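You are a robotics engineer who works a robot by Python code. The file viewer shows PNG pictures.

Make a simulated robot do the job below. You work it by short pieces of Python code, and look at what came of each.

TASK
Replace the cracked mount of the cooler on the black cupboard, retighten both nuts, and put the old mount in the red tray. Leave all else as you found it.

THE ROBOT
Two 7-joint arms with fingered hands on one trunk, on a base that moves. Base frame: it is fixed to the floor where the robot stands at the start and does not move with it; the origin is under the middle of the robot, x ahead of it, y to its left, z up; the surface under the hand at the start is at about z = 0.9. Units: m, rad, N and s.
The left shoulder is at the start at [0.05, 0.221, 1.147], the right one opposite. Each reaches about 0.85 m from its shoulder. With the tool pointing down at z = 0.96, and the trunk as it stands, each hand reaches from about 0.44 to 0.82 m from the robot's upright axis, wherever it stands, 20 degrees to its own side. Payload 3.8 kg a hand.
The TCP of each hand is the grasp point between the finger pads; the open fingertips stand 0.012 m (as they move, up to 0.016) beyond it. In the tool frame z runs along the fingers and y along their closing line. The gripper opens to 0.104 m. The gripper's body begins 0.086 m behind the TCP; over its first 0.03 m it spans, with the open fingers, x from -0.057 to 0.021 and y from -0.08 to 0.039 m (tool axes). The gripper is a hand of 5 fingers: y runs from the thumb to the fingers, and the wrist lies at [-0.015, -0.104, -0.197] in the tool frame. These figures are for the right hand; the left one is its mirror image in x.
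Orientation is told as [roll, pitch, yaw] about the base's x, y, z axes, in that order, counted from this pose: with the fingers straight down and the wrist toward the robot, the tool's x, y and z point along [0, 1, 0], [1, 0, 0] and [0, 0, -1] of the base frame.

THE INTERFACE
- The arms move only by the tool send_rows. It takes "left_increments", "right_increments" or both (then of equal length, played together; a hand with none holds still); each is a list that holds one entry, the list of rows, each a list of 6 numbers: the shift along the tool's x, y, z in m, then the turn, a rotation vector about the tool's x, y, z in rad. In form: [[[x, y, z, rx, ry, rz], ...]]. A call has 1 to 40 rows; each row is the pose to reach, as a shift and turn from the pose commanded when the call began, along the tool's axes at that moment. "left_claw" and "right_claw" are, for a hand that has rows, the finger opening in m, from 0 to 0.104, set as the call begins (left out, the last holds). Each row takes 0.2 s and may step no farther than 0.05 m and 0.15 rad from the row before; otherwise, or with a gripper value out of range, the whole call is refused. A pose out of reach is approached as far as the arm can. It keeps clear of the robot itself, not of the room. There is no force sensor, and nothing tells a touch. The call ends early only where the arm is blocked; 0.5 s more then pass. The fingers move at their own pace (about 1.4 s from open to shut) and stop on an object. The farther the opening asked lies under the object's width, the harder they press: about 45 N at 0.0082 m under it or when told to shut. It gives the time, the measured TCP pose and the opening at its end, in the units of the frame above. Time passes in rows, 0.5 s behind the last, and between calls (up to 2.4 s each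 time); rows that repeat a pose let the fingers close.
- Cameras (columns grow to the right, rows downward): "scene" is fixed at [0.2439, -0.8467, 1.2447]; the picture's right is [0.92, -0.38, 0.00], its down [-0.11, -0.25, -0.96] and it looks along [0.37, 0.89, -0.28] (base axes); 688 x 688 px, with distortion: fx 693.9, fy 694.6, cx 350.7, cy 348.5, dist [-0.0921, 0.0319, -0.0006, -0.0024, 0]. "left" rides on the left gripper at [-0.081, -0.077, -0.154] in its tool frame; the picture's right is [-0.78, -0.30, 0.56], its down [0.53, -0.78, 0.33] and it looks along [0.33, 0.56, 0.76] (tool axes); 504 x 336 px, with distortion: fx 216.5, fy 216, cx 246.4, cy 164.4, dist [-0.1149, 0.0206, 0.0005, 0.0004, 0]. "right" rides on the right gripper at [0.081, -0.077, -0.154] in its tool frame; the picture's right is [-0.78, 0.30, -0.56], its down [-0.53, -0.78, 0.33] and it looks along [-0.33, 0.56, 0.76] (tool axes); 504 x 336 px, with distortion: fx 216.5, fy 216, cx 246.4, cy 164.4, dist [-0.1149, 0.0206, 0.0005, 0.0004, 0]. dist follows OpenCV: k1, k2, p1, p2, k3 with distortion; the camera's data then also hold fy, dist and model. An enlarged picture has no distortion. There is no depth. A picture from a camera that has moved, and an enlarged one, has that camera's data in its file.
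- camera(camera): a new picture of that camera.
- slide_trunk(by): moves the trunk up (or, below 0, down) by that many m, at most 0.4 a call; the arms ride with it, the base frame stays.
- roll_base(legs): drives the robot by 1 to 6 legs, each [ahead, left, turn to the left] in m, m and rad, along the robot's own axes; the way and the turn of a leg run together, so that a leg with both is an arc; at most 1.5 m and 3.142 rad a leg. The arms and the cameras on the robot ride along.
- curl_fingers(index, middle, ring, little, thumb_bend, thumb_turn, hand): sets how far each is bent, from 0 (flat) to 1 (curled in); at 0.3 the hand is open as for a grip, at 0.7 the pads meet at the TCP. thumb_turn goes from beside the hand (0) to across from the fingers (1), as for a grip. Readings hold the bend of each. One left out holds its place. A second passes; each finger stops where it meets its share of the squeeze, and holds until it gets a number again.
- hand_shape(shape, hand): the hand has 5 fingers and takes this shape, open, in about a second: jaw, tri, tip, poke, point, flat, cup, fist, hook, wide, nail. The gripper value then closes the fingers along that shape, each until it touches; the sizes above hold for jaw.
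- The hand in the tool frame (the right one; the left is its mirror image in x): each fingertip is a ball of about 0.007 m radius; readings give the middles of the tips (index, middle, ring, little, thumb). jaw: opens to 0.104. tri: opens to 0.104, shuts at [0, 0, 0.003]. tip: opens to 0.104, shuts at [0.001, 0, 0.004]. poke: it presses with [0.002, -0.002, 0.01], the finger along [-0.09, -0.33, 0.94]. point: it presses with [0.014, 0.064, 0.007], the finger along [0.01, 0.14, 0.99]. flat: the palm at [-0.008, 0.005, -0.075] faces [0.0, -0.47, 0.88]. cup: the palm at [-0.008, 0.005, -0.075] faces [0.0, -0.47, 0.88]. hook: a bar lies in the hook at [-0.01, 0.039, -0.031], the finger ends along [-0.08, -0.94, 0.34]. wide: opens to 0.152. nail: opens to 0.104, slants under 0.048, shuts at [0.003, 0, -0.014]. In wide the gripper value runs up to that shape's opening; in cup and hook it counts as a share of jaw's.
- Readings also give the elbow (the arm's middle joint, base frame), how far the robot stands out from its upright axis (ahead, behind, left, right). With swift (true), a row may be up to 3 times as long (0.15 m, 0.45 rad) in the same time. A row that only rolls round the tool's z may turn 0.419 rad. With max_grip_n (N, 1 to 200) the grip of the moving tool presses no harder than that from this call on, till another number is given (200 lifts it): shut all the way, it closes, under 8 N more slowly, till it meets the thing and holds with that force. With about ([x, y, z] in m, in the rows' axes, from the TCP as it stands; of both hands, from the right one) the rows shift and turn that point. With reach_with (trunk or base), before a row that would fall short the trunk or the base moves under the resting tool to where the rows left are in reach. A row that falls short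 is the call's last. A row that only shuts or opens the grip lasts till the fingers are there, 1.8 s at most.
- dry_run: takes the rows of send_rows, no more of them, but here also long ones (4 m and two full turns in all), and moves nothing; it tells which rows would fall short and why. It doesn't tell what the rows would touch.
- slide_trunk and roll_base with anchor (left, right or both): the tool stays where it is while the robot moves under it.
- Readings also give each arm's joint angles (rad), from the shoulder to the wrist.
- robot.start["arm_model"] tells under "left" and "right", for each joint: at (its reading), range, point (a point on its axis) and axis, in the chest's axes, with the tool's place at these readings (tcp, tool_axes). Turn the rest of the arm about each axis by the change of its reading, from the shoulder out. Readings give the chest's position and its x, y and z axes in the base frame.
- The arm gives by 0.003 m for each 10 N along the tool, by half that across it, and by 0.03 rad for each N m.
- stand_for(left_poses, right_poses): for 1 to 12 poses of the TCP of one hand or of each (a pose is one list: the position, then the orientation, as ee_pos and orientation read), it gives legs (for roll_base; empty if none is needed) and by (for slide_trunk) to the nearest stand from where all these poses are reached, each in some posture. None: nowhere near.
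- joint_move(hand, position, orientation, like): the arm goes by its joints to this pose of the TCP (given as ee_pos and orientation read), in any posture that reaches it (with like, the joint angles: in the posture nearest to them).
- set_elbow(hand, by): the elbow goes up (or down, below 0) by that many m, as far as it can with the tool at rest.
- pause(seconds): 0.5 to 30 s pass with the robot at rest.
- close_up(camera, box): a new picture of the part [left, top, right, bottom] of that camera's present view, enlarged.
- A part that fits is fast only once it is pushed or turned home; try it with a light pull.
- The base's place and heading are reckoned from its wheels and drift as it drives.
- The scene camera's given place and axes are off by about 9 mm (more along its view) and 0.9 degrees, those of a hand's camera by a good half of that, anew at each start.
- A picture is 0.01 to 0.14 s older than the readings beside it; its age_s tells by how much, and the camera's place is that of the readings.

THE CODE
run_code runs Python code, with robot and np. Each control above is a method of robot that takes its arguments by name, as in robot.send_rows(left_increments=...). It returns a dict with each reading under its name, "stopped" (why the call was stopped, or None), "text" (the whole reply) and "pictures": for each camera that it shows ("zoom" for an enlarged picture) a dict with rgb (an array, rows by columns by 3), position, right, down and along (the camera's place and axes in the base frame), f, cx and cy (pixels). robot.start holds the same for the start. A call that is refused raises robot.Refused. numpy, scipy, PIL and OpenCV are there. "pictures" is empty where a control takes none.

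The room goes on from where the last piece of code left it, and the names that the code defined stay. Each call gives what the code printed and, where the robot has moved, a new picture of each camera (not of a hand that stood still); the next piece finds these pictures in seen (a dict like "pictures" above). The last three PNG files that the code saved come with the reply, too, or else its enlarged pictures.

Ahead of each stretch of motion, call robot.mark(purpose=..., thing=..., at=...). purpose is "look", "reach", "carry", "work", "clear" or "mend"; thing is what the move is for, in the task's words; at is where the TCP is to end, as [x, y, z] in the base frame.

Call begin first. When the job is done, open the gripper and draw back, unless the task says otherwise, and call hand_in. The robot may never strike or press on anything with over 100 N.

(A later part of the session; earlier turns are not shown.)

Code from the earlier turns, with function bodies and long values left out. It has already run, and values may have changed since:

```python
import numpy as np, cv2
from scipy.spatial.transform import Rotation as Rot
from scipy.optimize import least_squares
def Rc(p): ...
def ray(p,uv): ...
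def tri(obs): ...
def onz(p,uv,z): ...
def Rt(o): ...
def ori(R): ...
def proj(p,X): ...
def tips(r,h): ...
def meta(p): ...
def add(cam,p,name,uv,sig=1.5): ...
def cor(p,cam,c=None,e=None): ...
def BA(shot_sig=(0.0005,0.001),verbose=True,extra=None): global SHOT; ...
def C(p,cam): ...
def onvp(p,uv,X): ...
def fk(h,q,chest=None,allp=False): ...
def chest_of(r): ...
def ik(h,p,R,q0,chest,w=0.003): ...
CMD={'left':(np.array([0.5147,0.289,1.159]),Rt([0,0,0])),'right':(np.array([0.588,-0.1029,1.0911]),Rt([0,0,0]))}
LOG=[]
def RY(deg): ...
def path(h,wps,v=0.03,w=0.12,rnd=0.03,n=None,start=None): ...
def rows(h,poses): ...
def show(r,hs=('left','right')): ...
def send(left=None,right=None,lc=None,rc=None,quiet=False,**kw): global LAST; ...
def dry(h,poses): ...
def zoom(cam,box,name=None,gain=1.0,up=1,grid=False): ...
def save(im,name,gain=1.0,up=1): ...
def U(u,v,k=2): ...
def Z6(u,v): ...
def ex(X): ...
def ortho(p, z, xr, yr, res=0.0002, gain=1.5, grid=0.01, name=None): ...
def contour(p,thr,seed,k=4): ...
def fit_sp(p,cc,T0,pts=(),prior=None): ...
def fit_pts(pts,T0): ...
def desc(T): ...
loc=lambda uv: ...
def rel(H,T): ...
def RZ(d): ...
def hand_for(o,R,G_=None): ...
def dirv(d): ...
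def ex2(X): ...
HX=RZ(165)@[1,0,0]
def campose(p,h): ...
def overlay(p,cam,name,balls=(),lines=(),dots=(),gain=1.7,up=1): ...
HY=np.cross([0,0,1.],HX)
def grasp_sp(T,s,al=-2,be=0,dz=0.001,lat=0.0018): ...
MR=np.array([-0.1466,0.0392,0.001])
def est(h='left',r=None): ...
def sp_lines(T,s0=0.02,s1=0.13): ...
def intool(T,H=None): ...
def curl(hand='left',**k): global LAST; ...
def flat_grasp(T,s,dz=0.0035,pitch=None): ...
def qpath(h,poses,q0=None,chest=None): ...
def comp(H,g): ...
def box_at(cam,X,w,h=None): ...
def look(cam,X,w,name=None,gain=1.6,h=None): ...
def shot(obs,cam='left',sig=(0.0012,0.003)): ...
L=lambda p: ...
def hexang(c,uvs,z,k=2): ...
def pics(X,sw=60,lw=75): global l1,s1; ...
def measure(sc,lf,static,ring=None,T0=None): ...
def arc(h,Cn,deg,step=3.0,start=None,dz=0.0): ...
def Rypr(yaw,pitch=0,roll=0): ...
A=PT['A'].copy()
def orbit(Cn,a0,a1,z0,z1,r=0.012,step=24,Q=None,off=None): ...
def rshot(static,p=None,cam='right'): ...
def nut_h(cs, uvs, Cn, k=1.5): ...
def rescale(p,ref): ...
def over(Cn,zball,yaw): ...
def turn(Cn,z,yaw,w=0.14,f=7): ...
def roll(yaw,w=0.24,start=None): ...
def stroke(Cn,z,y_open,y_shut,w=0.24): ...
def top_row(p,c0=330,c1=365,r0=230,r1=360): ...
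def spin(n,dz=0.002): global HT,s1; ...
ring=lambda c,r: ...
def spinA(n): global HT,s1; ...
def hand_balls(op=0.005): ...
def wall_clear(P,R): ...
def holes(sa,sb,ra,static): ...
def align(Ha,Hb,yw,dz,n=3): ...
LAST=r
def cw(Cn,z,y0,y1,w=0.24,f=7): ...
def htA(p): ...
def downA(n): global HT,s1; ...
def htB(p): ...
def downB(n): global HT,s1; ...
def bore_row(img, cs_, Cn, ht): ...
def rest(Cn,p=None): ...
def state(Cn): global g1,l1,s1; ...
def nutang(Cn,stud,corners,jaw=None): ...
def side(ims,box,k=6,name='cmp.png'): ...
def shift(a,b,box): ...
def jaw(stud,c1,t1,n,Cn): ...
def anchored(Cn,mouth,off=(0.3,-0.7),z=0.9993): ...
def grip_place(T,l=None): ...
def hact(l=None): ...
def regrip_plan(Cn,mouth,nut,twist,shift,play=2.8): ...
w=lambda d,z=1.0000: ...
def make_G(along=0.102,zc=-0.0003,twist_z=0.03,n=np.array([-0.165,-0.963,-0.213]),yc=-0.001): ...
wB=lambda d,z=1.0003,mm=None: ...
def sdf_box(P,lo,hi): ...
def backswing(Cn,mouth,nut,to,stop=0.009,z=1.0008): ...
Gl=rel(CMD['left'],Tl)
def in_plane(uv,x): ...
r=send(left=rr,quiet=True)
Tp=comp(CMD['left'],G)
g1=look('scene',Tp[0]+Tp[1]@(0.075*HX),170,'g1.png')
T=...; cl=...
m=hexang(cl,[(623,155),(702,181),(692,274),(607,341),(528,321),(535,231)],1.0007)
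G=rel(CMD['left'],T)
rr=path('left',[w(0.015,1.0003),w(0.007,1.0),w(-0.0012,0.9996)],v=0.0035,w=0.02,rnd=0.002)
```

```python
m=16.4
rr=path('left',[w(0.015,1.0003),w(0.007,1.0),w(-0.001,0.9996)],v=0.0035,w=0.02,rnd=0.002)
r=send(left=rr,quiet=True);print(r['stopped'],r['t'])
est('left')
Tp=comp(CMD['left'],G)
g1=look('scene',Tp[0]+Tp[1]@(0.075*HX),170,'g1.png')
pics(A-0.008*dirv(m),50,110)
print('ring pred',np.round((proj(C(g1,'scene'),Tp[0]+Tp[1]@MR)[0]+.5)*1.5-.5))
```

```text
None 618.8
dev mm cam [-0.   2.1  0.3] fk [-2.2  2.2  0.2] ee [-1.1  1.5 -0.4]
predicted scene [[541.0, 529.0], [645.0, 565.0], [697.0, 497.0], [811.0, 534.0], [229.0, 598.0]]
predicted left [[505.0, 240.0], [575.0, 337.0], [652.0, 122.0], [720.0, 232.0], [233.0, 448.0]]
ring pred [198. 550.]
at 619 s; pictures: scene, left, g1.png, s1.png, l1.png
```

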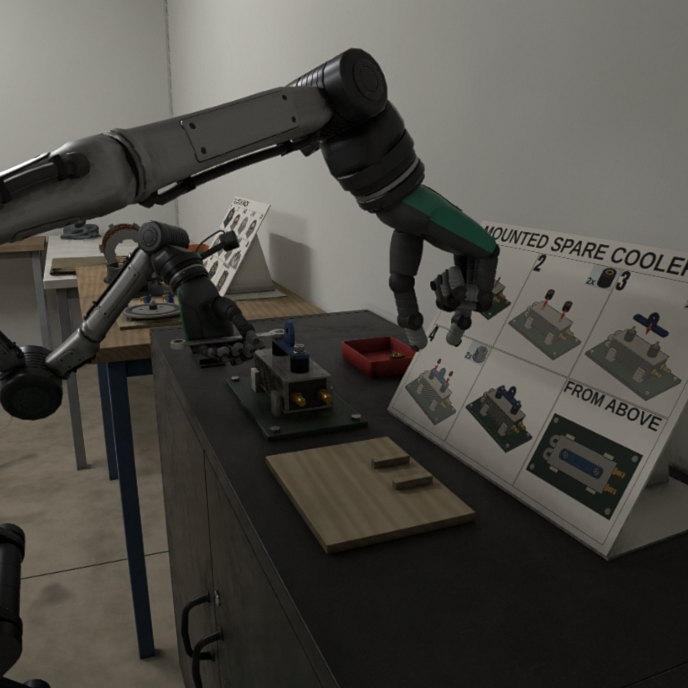

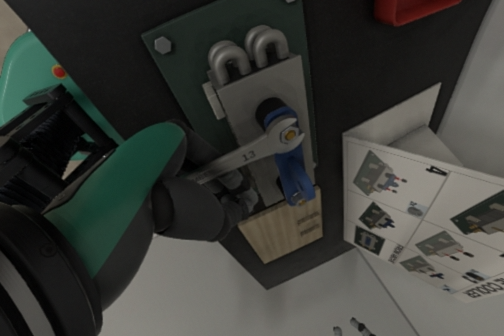

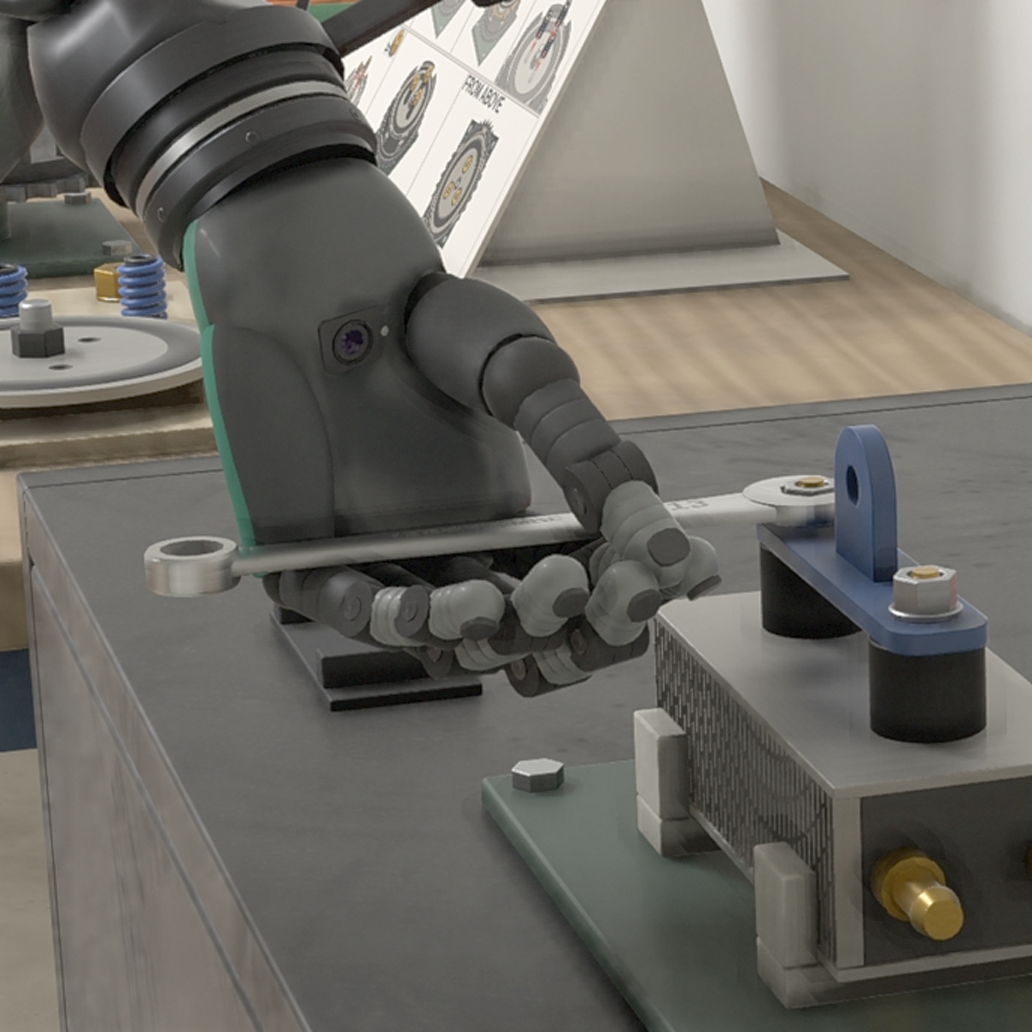

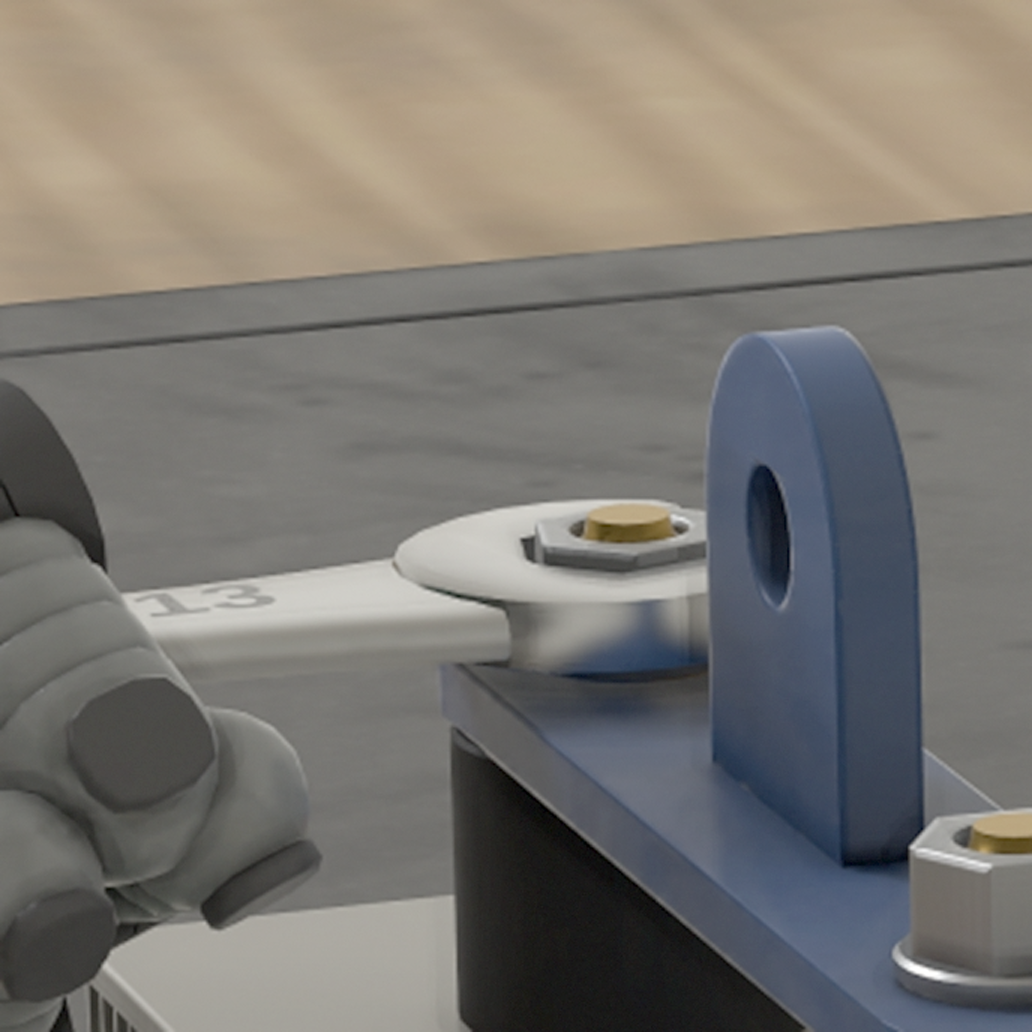

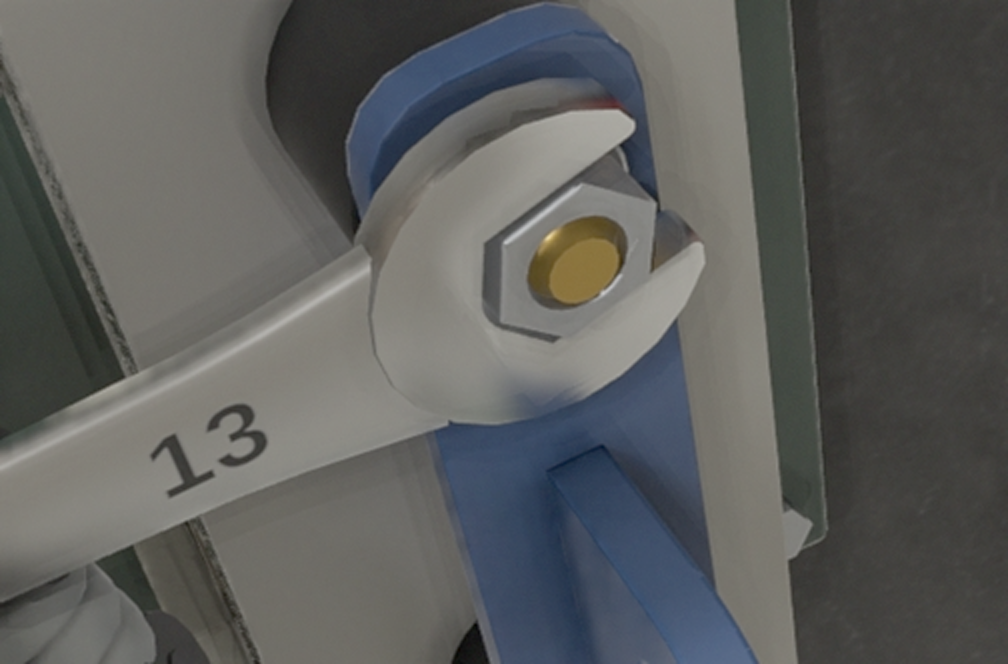

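```python
r=robot.curl_fingers(index=0.645,middle=0.65,ring=0.665,thumb_bend=0.58,hand='left');LAST=r;LOG.append(({k:v for k,v in r.items() if k!='pictures'},dict(CMD)))
print(r['stopped'],r['t'],r['left_fingertips'],r['left_bend'])
Ta=anchored(A,16.4,off=(0.5,0),z=0.9990);grip_place(Ta)
g1=look('scene',Ta[0]+Ta[1]@(0.075*HX),170,'g1.png');s1=look('scene',A-0.008*dirv(m),50,'s1.png')
print('ring pred',np.round((proj(C(g1,'scene'),Ta[0]+Ta[1]@MR)[0]+.5)*1.5-.5))
l1=zoom('left',[130,60,350,250],'l1.png',1.6,2)
```

```text
None 620.1 [[-0.0075, 0.0105, 0.004], [0.0112, 0.0138, 0.0041], [0.0273, 0.0119, -0.0008], [0.0432, 0.0019, -0.0118], [0.0032, -0.0245, 0.0032]] [0.67, 0.65, 0.67, 0.72, 0.58, 1.0]
thumb,index,middle,ring (along, across [+ = front edge], height): [58.3 53.8 23.2] [45.2 44.2 -9.7] [ 62.5  49.6 -15.5] [ 79.4  50.6 -15.1]
ring pred [199. 553.]
at 620 s; pictures: scene, left, g1.png, s1.png, l1.png
```

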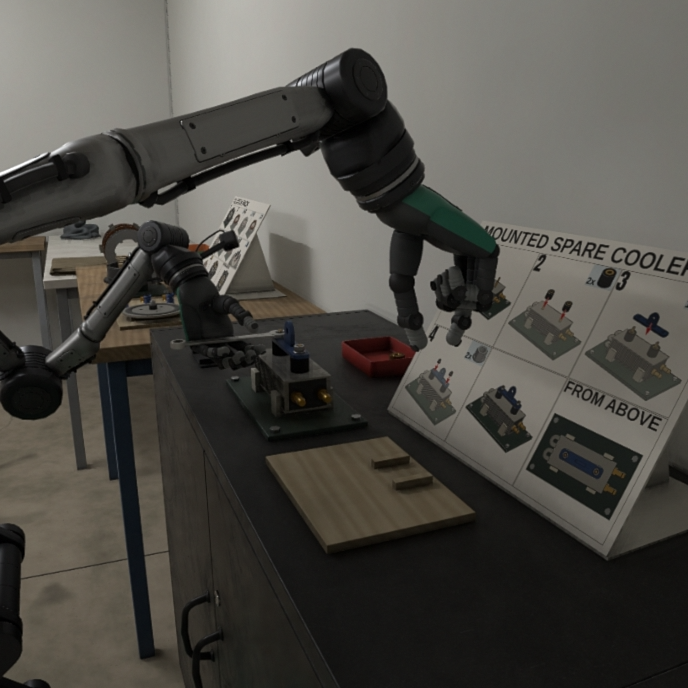

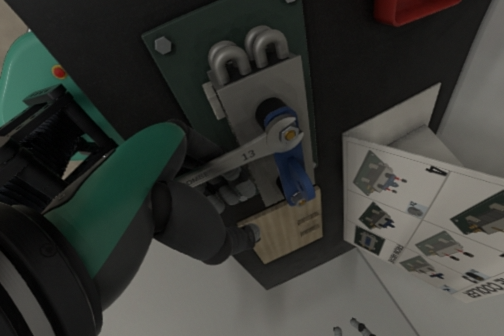

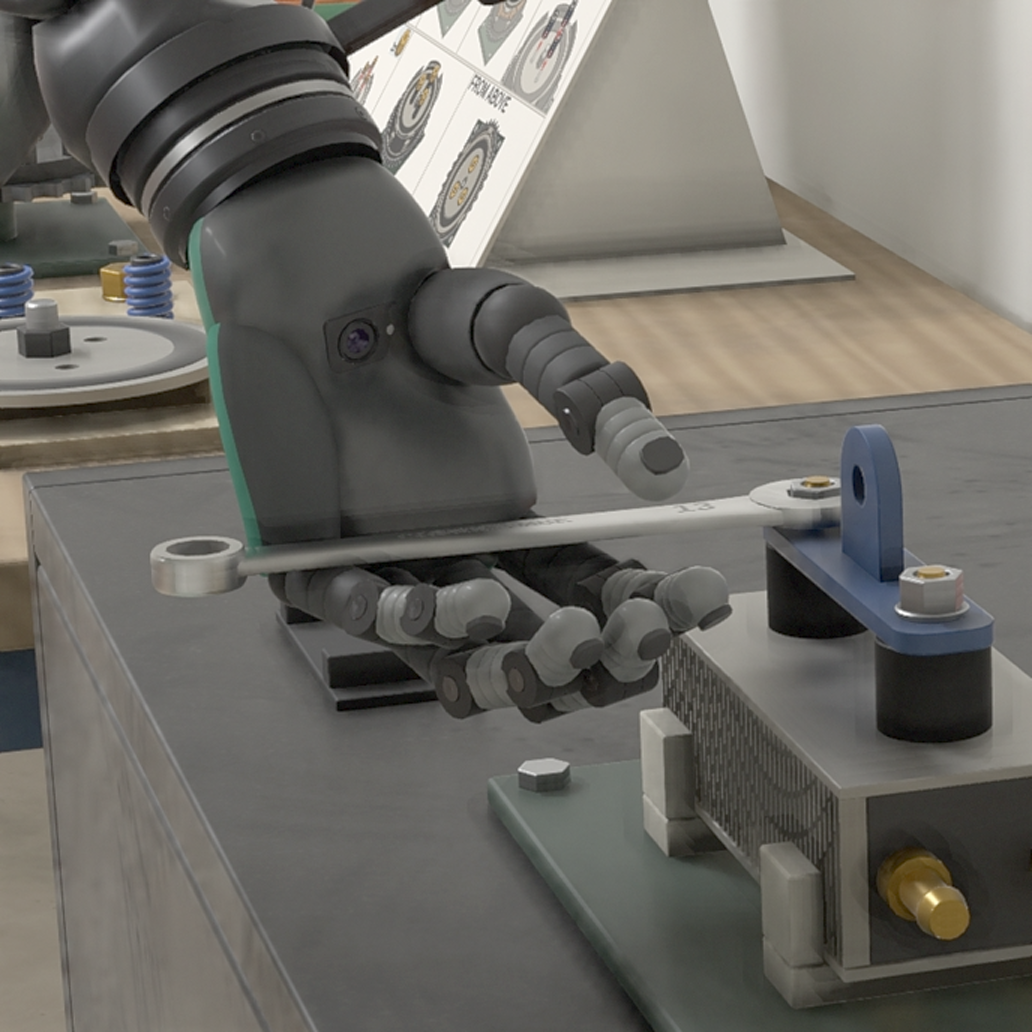

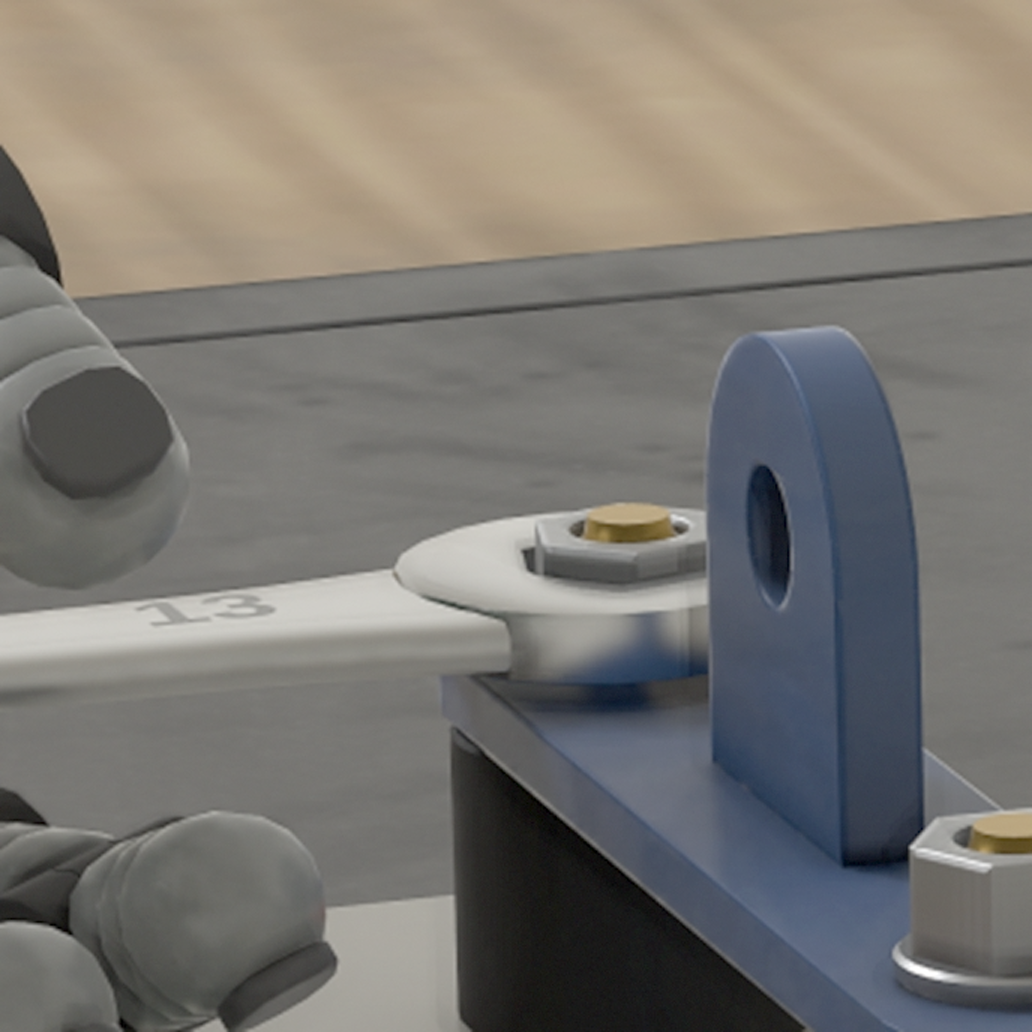

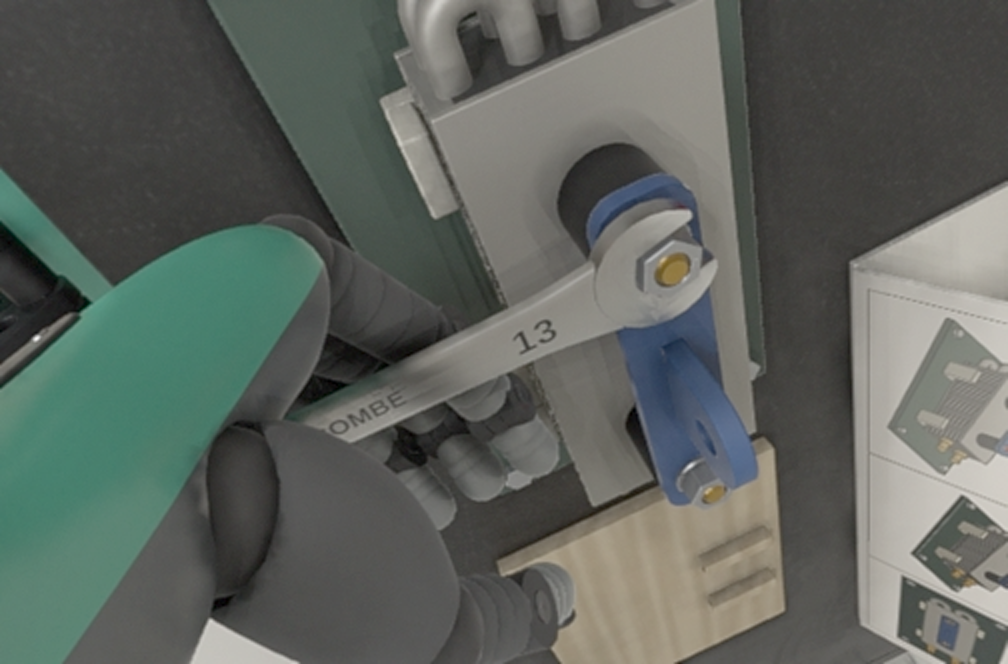

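```python
Te=anchored(A,13.8,off=(0.5,0),z=0.9990);bias=np.array([-0.001,0.0015,0])
def HF(g): 
    H_=hand_for(Te[0],Te[1],g);return (H_[0]-bias,H_[1])
G3=make_G(0.094,0.0011,0.05,np.array([-0.2,-0.96,-0.18]),0.0005)
W1=arc('left',A,-3.5,9)[-1]
W2=HF(make_G(0.094,-0.003,0.0,np.array([-0.10,-0.98,-0.17]),-0.0045));W3=HF(G3)
rr=path('left',[W1,W2,W3],v=0.007,w=0.06,rnd=0.003);print(len(rr))
pts={'litDIP':[0.042,0.007,-0.028],'littip':[0.0432,0.0019,-0.0118],'index':[-0.0075,0.0105,0.004],'ring':[0.0273,0.0119,-0.0008]}
for p,Q in rr:
    o=[]
    for k,v in pts.items():
        x=Te[1].T@(p+bias+Q@np.array(v)-Te[0]);o.append((k,np.round([1e3*x@HX,1e3*(x@HY-0.0018),1e3*x[2]],1).tolist()))
    print(o)
print(np.round(qpath('left',rr,chest=chest_of(LAST))[[0,-1]],2));d=dry('left',rr)
```

```text
13
[('litDIP', [101.6, 33.9, -8.0]), ('littip', [97.3, 50.2, -5.7]), ('index', [43.8, 45.8, -9.6]), ('ring', [77.8, 53.0, -15.0])]
[('litDIP', [103.8, 28.7, -8.1]), ('littip', [100.2, 45.2, -5.9]), ('index', [46.5, 43.2, -9.8]), ('ring', [80.8, 48.8, -15.2])]
[('litDIP', [107.5, 21.8, -8.8]), ('littip', [104.5, 38.4, -6.5]), ('index', [50.9, 38.5, -10.8]), ('ring', [85.4, 42.8, -16.0])]
[('litDIP', [111.2, 14.8, -9.4]), ('littip', [108.9, 31.5, -7.2]), ('index', [55.3, 33.8, -11.7]), ('ring', [90.0, 36.6, -16.8])]
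[('litDIP', [114.9, 7.9, -10.1]), ('littip', [113.2, 24.7, -7.9]), ('index', [59.8, 29.0, -12.6]), ('ring', [94.6, 30.5, -17.5])]
[('litDIP', [118.4, 0.9, -10.8]), ('littip', [117.4, 17.8, -8.6]), ('index', [64.2, 24.2, -13.6]), ('ring', [99.1, 24.4, -18.3])]
[('litDIP', [121.9, -5.9, -11.5]), ('littip', [121.6, 11.0, -9.3]), ('index', [68.7, 19.5, -14.5]), ('ring', [103.5, 18.2, -19.1])]
[('litDIP', [125.3, -12.8, -12.1]), ('littip', [125.7, 4.1, -10.0]), ('index', [73.2, 14.7, -15.5]), ('ring', [108.0, 12.1, -19.9])]
[('litDIP', [128.7, -19.6, -12.8]), ('littip', [129.7, -2.7, -10.7]), ('index', [77.7, 10.0, -16.4]), ('ring', [112.4, 5.9, -20.7])]
[('litDIP', [131.8, -26.2, -13.3]), ('littip', [133.4, -9.3, -11.2]), ('index', [82.0, 5.4, -17.2]), ('ring', [116.5, -0.0, -21.3])]
[('litDIP', [131.5, -29.7, -12.8]), ('littip', [133.8, -12.9, -10.8]), ('index', [82.7, 3.5, -14.8]), ('ring', [116.8, -3.0, -20.2])]
[('litDIP', [130.6, -31.9, -12.0]), ('littip', [133.3, -15.2, -10.2]), ('index', [82.6, 2.5, -12.1]), ('ring', [116.3, -5.0, -18.9])]
[('litDIP', [130.0, -33.1, -11.6]), ('littip', [133.1, -16.4, -9.8]), ('index', [82.6, 2.0, -10.8]), ('ring', [116.0, -5.9, -18.3])]
[[ 0.54  0.33 -0.18  2.14  0.99 -1.72  2.55  0.  ]
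 [ 0.56  0.43 -0.05  2.01  1.33 -1.88  2.1   0.  ]]
every row is in reach
left fingertips at the last pose, as now bent (base frame): [[0.459, 0.1, 0.988], [0.442, 0.103, 0.982], [0.427, 0.108, 0.981], [0.41, 0.12, 0.989], [0.442, 0.097, 1.021]]
at 620 s; pictures: scene
```

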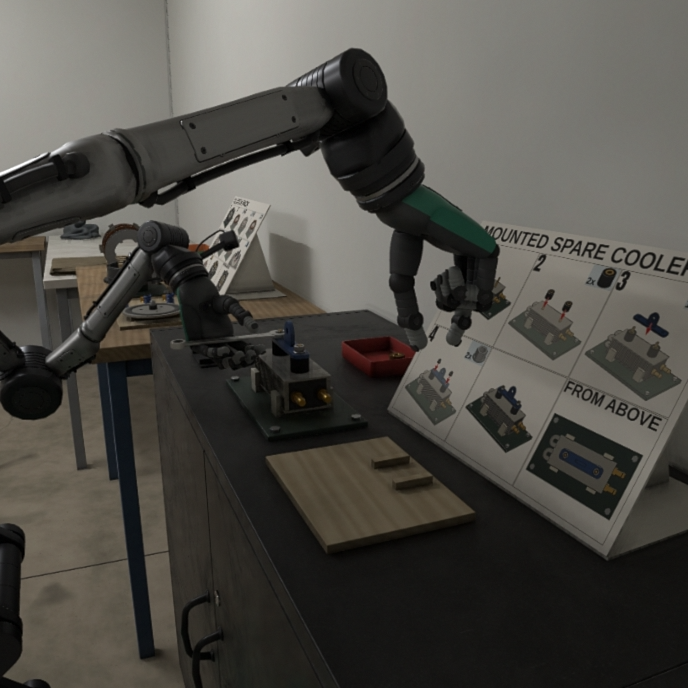

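```python
W2=HF(make_G(0.093,-0.0068,-0.03,np.array([-0.11,-0.98,-0.17]),-0.0040))
rr=path('left',[W1,W2],v=0.007,w=0.06,rnd=0.003)
robot.mark(purpose='mend',thing='spanner (slide it from the palm to the fingertips)',at=[float(x) for x in W3[0]])
r=send(left=rr,quiet=True);print(r['stopped'],r['t'],len(rr),r['left_fingertips'])
est('left');grip_place(Te)
g1=look('scene',Te[0]+Te[1]@(0.075*HX),170,'g1.png');s1=look('scene',A-0.008*dirv(m),50,'s1.png')
print('ring pred',np.round((proj(C(g1,'scene'),Te[0]+Te[1]@MR)[0]+.5)*1.5-.5))
l1=zoom('left',[170,80,380,240],'l1.png',1.6,2)
```

```text
None 622.8 11 [[-0.006, 0.0109, 0.0034], [0.0112, 0.0138, 0.0041], [0.0273, 0.0119, -0.0008], [0.0432, 0.0019, -0.0118], [0.0032, -0.0243, 0.003]]
dev mm cam [-0.4 -0.5 -0.2] fk [-2.1  1.   0.4] ee [-0.8 -0.2 -0.3]
thumb,index,middle,ring (along, across [+ = front edge], height): [96.3 14.3 15.6] [ 83.3   8.5 -18. ] [100.1   8.9 -22.8] [116.5   4.7 -21.9]
ring pred [200. 546.]
at 623 s; pictures: scene, left, g1.png, s1.png, l1.png
```

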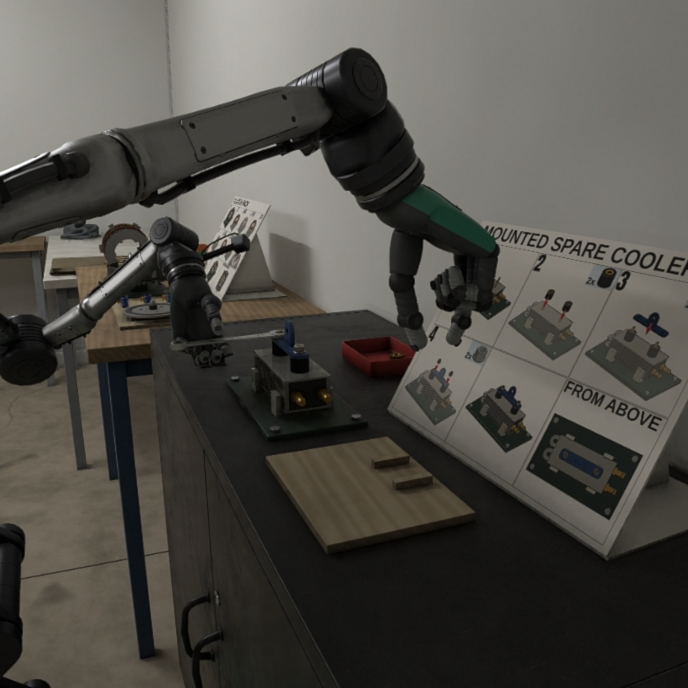

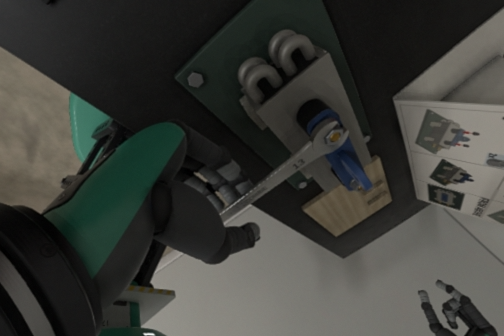

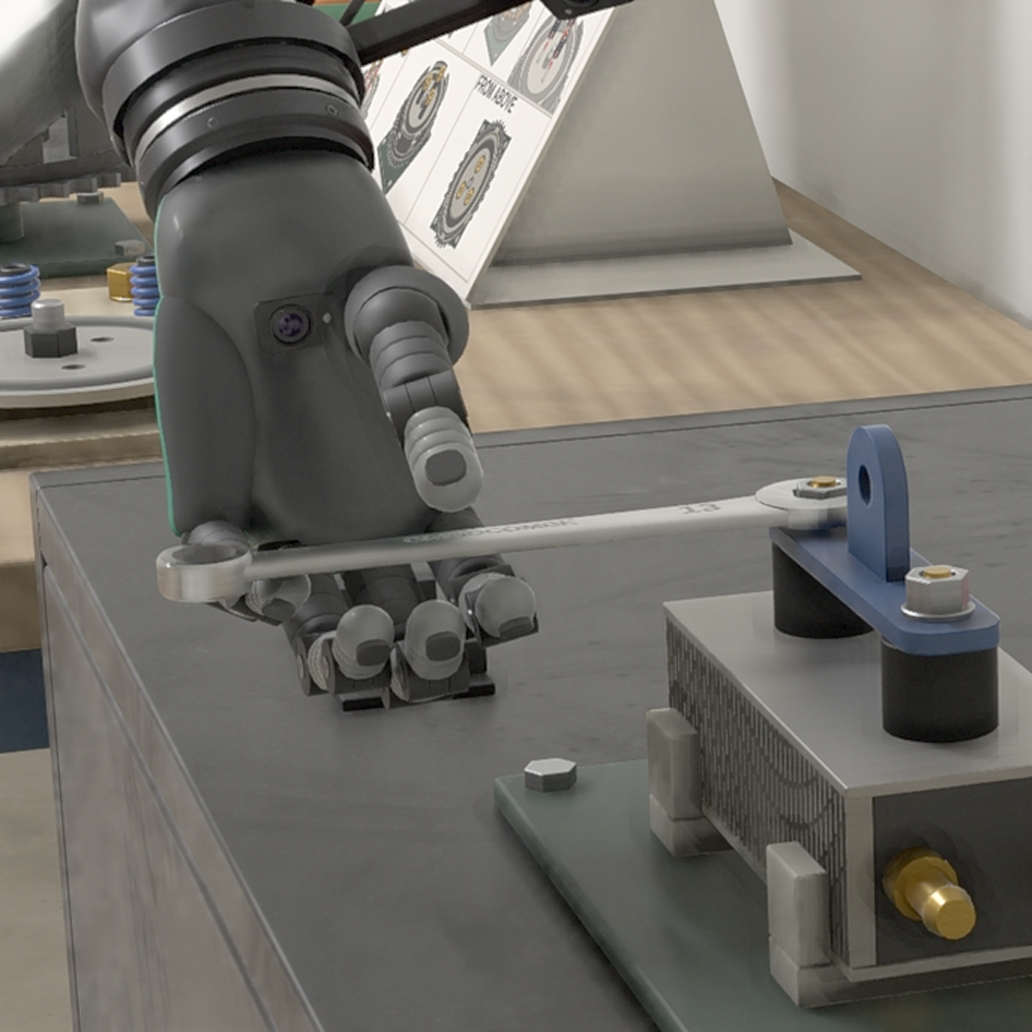

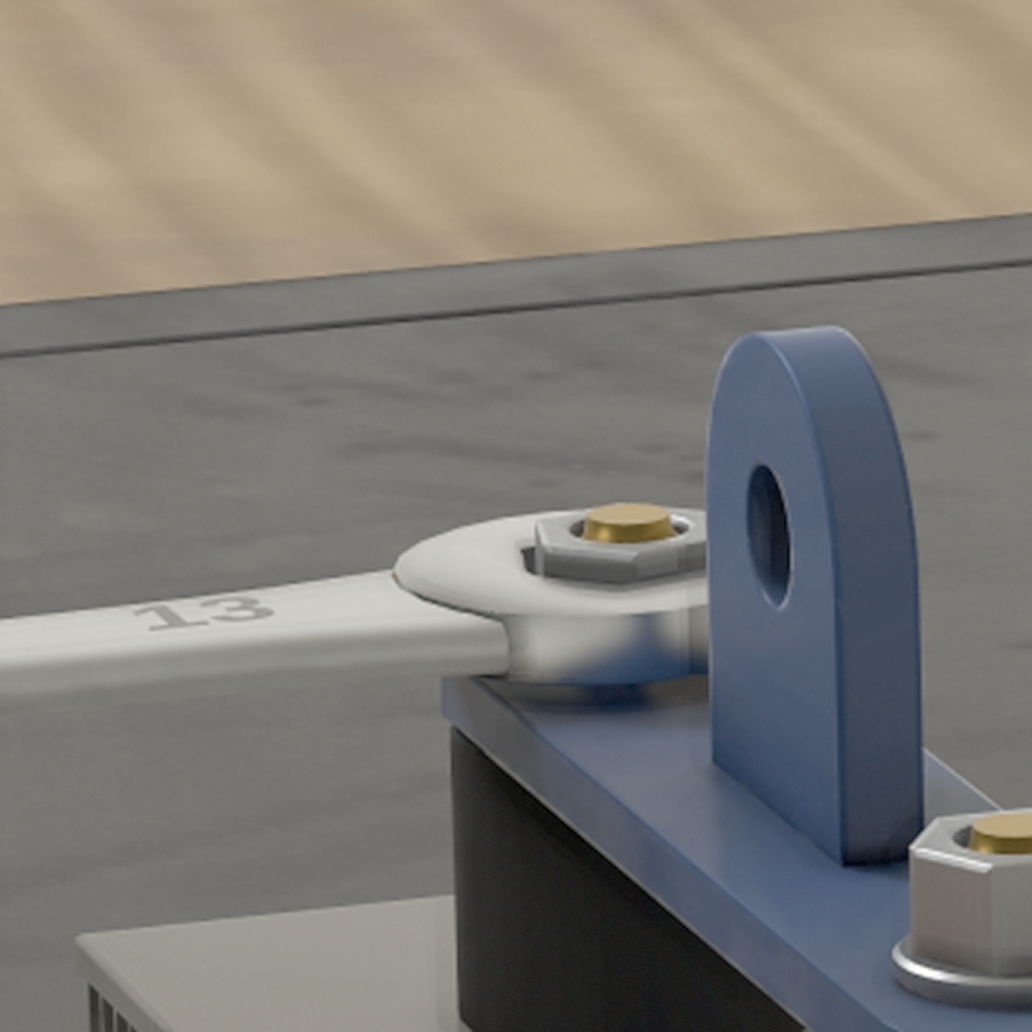

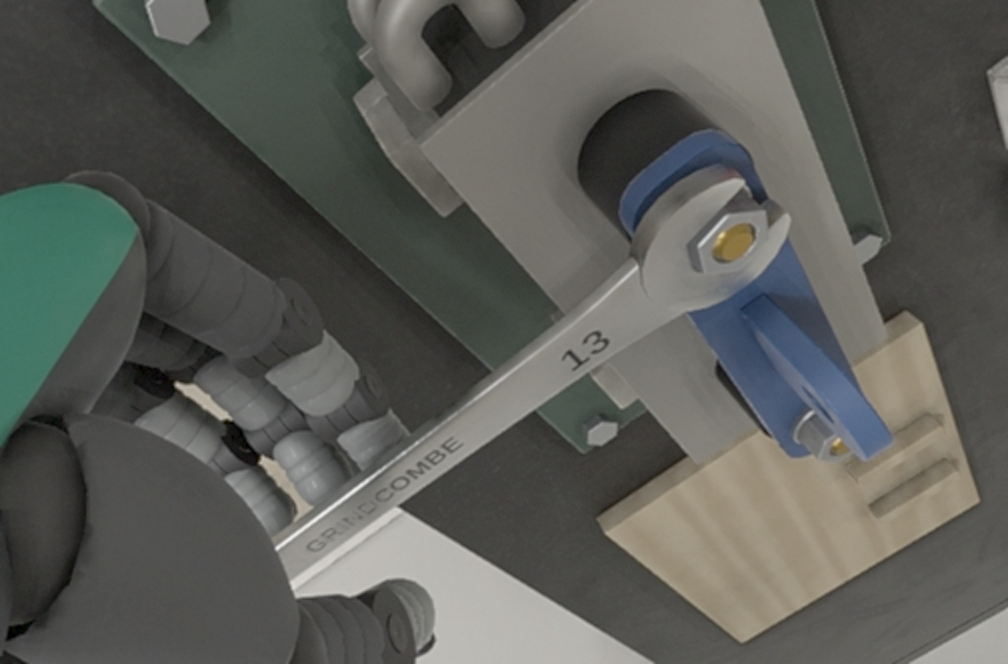

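```python
def fit_handle(Cn,stud,p,letters,ring,mouth0,off=(0.7,0)):
    """mouth and tilt of a spanner anchored on a nut, from the lettering (hand camera) and the ring (scene)"""
    e=shot([(p,Cn,U(*stud),1.)]);ca=cor(p,'left',e=e);cg=C(g1,'scene')
    def TT(x):
        T=anchored(Cn,x[0],off=off,z=0.9989);return (T[0],Rot.from_rotvec(np.radians(x[1])*np.cross(dirv(x[0]-15),[0,0,1])).as_matrix()@T[1])
    def f(x):
        T=TT(x);a,b=[proj(ca,T[0]+T[1]@(s*HX+0.0018*HY+[0,0,-0.0008]))[0] for s in (0.06,0.1)];n=np.array([-(b-a)[1],(b-a)[0]]);n/=np.linalg.norm(n)
        return np.r_[[(U(*uv)-a)@n for uv in letters],(proj(cg,T[0]+T[1]@MR)[0]-U(*ring,1.5))*[0.3,1]]
    s=least_squares(f,[mouth0,0]);print('mouth, tail-down',np.round(s.x,2),np.round(s.fun,1));return TT(s.x)
Tm=fit_handle(A,(738,242),l1,[(319,546),(450,447)],(204,553),14);grip_place(Tm)
print(hexang(cor(l1,'left',e=shot([(l1,A,U(738,242),1.)])),[(728,213),(765,211),(769,241),(739,270),(703,272),(698,243)],1.0007))
```

```text
shot corr [-0.2485 -0.1757  0.1732 -0.2496  0.135  -0.2213] res [-0.   0.1]
mouth, tail-down [15.24  0.26] [-0.1  0.3 -0.4  0. ]
thumb,index,middle,ring (along, across [+ = front edge], height): [96.4 11.8 16.1] [ 83.5   6.4 -17.5] [100.2   6.4 -22.3] [116.5   1.7 -21.3]
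shot corr [-0.2485 -0.1757  0.1732 -0.2496  0.135  -0.2213] res [-0.   0.1]
[0.5421 0.1028 1.0007] [0.0076 0.0073 0.0079 0.0077 0.0073 0.0078]
14.108289340016512
at 623 s; pictures: none, as the robot has not moved
```

```python
G3=make_G(0.094,0.0011,0.05,np.array([-0.19,-0.96,-0.19]),-0.0005)
Tlev=anchored(A,15.1,off=(0.7,0),z=0.9990)
H3=hand_for(Tlev[0],Tlev[1],G3);H3=(H3[0]-np.array([-0.0011,0.0004,0]),H3[1])
print(H3[0]-CMD['left'][0],np.degrees(Rot.from_matrix(H3[1]@CMD['left'][1].T).as_rotvec()))
rr=[CMD['left']]+path('left',[H3],v=0.004,w=0.05)
r=send(left=rr,lc=0.007,quiet=True);print(r['stopped'],r['t'],len(rr),r['left_fingertips'])
est('left');grip_place(Tlev)
g1=look('scene',Te[0]+Te[1]@(0.075*HX),170,'g1.png');s1=look('scene',A-0.008*dirv(m),50,'s1.png')
print('ring pred',np.round((proj(C(g1,'scene'),Tlev[0]+Tlev[1]@MR)[0]+.5)*1.5-.5))
l1=zoom('left',[170,80,380,240],'l1.png',1.6,2)
```

```text
[-0.0015  0.0059  0.005 ] [ 1.1144 -4.7359 -4.1504]
None 624.8 5 [[-0.0062, 0.0072, 0.0035], [0.0103, 0.0075, 0.0034], [0.0262, 0.0049, -0.0002], [0.0424, 0.005, -0.0118], [-0.0005, -0.0088, 0.0011]]
dev mm cam [ 0.  -1.4  1.5] fk [-2.5 -0.7 -0.3] ee [-0.3 -1.5 -0.2]
thumb,index,middle,ring (along, across [+ = front edge], height): [93.4  3.2  5.6] [84.6  3.2 -9.1] [100.7   1.6 -12.6] [116.6  -2.8 -12.5]
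ring pred [202. 549.]
at 625 s; pictures: scene, left, g1.png, s1.png, l1.png
```

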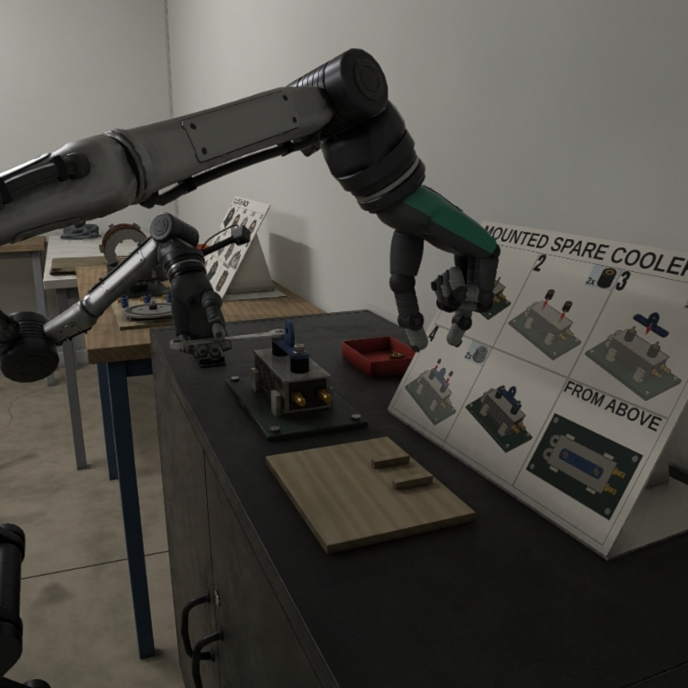

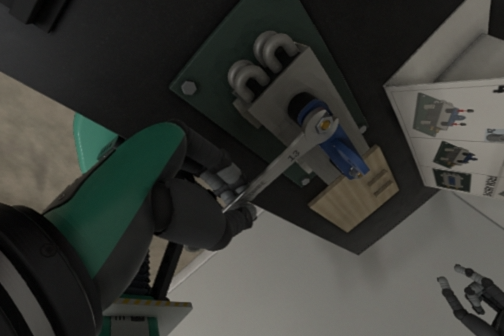

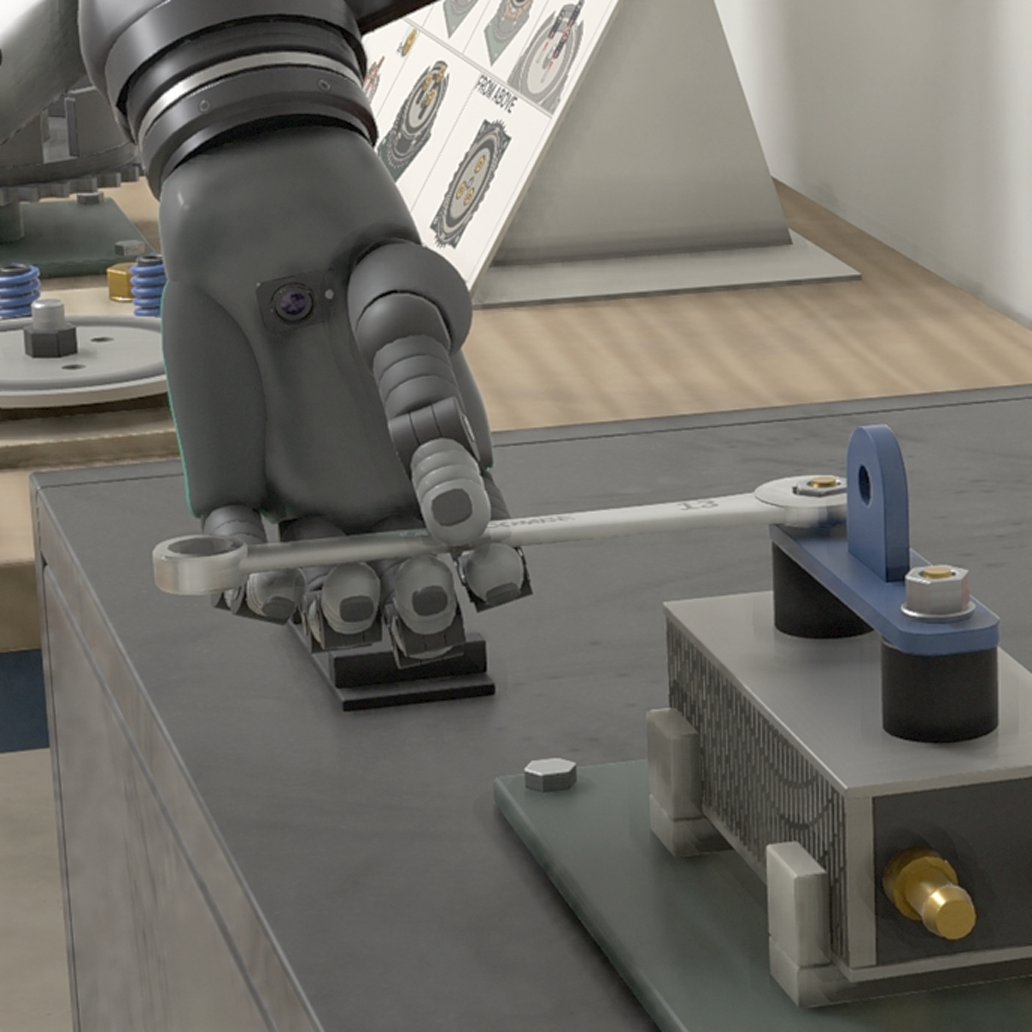

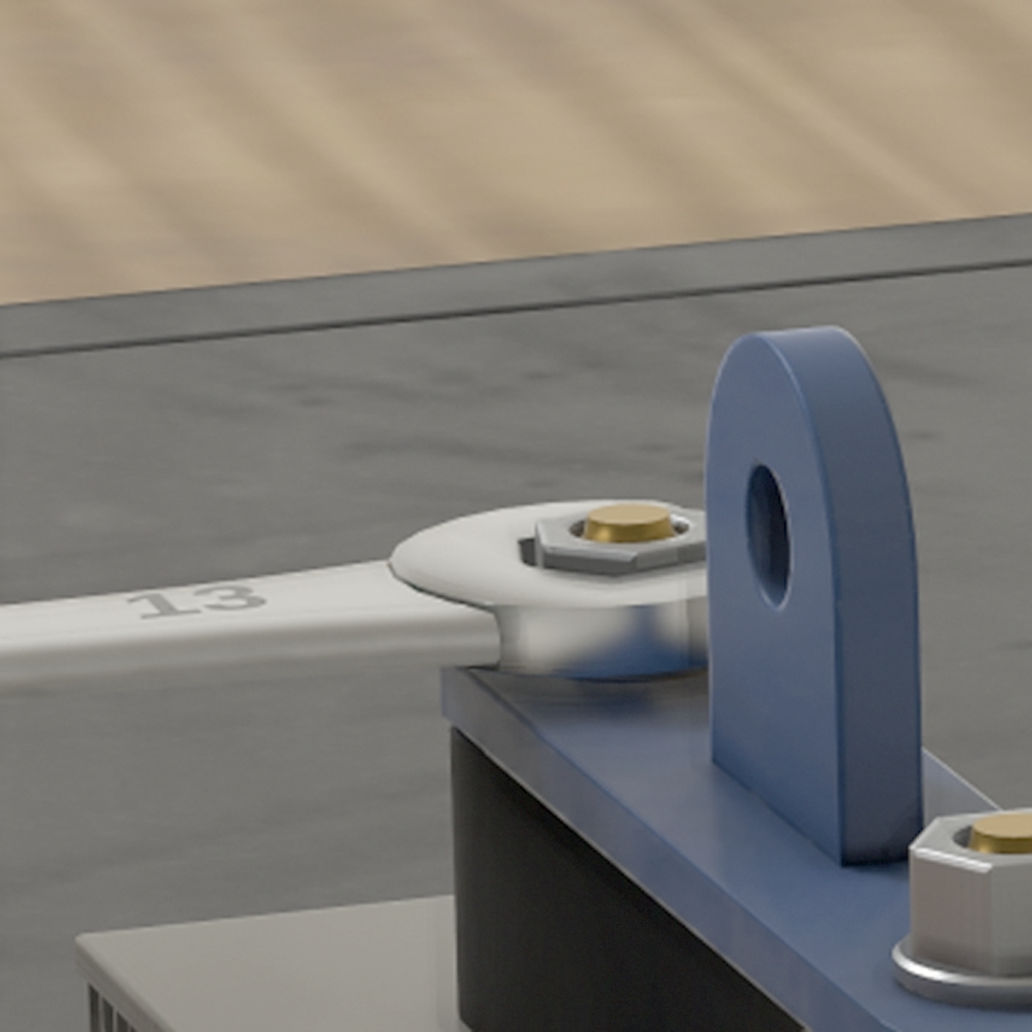

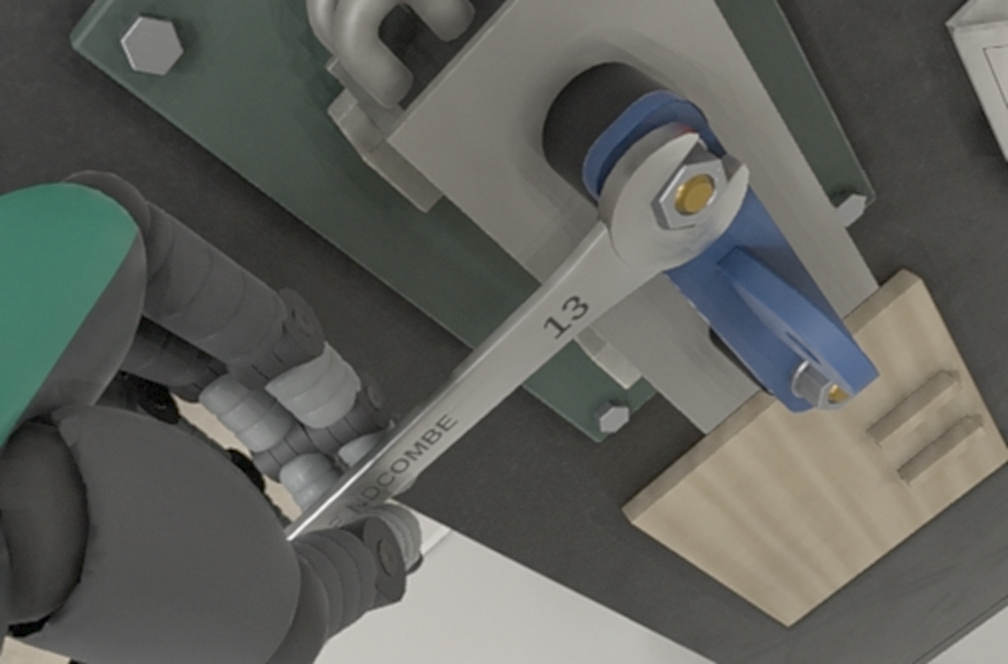

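```python
Tm=fit_handle(A,(697,194),l1,[(368,497),(447,424)],(200,547),14,off=(1.2,0));grip_place(Tm)
print(LAST['left_grip_width'],LAST['left_bend'],LAST['left_shape'])
# camera-only depth: where the lettering lies in the tool frame, compared with earlier holds
ca=C(l1,'left');Hc_=campose(l1,'left')
for uv in ((368,497),(447,424)):
    X=onz(ca,U(*uv),0.9985);print(Hc_[1].T@(X-Hc_[0]))
```

```text
shot corr [-0.4621  0.2286 -0.3316  0.426   0.3775 -0.3334] res [-0.1  0. ]
mouth, tail-down [14.18 -0.05] [ 0.3 -0.4 -0.4  0. ]
thumb,index,middle,ring (along, across [+ = front edge], height): [92.8  4.6  5.6] [84.1  4.5 -9.1] [100.1   3.1 -12.6] [116.1  -1.1 -12.5]
0.0063 [0.7, 0.7, 0.71, 0.71, 0.66, 1.0] jaw
[-0.0003  0.     -0.0021]
[-0.0241  0.0048 -0.0025]
at 625 s; pictures: none, as the robot has not moved
```

```python
rr=arc('left',A,-1.6,0.8)
r=send(left=rr,quiet=True);print(r['stopped'],r['t'],r['left_fingertips'],r['left_grip_width'])
est('left')
g1=look('scene',Te[0]+Te[1]@(0.075*HX),170,'g1.png')
l1=zoom('left',[170,80,380,240],'l1.png',1.6,2)
```

```text
None 625.7 [[-0.0062, 0.0072, 0.0035], [0.0103, 0.0075, 0.0034], [0.0262, 0.0049, -0.0002], [0.0435, 0.0036, -0.0124], [0.0001, -0.0124, 0.0033]] 0.0046
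dev mm cam [-0.3  0.2 -0.1] fk [-2.5  0.8 -0.9] ee [-1.   0.4  0.1]
at 626 s; pictures: scene, left, g1.png, l1.png
```

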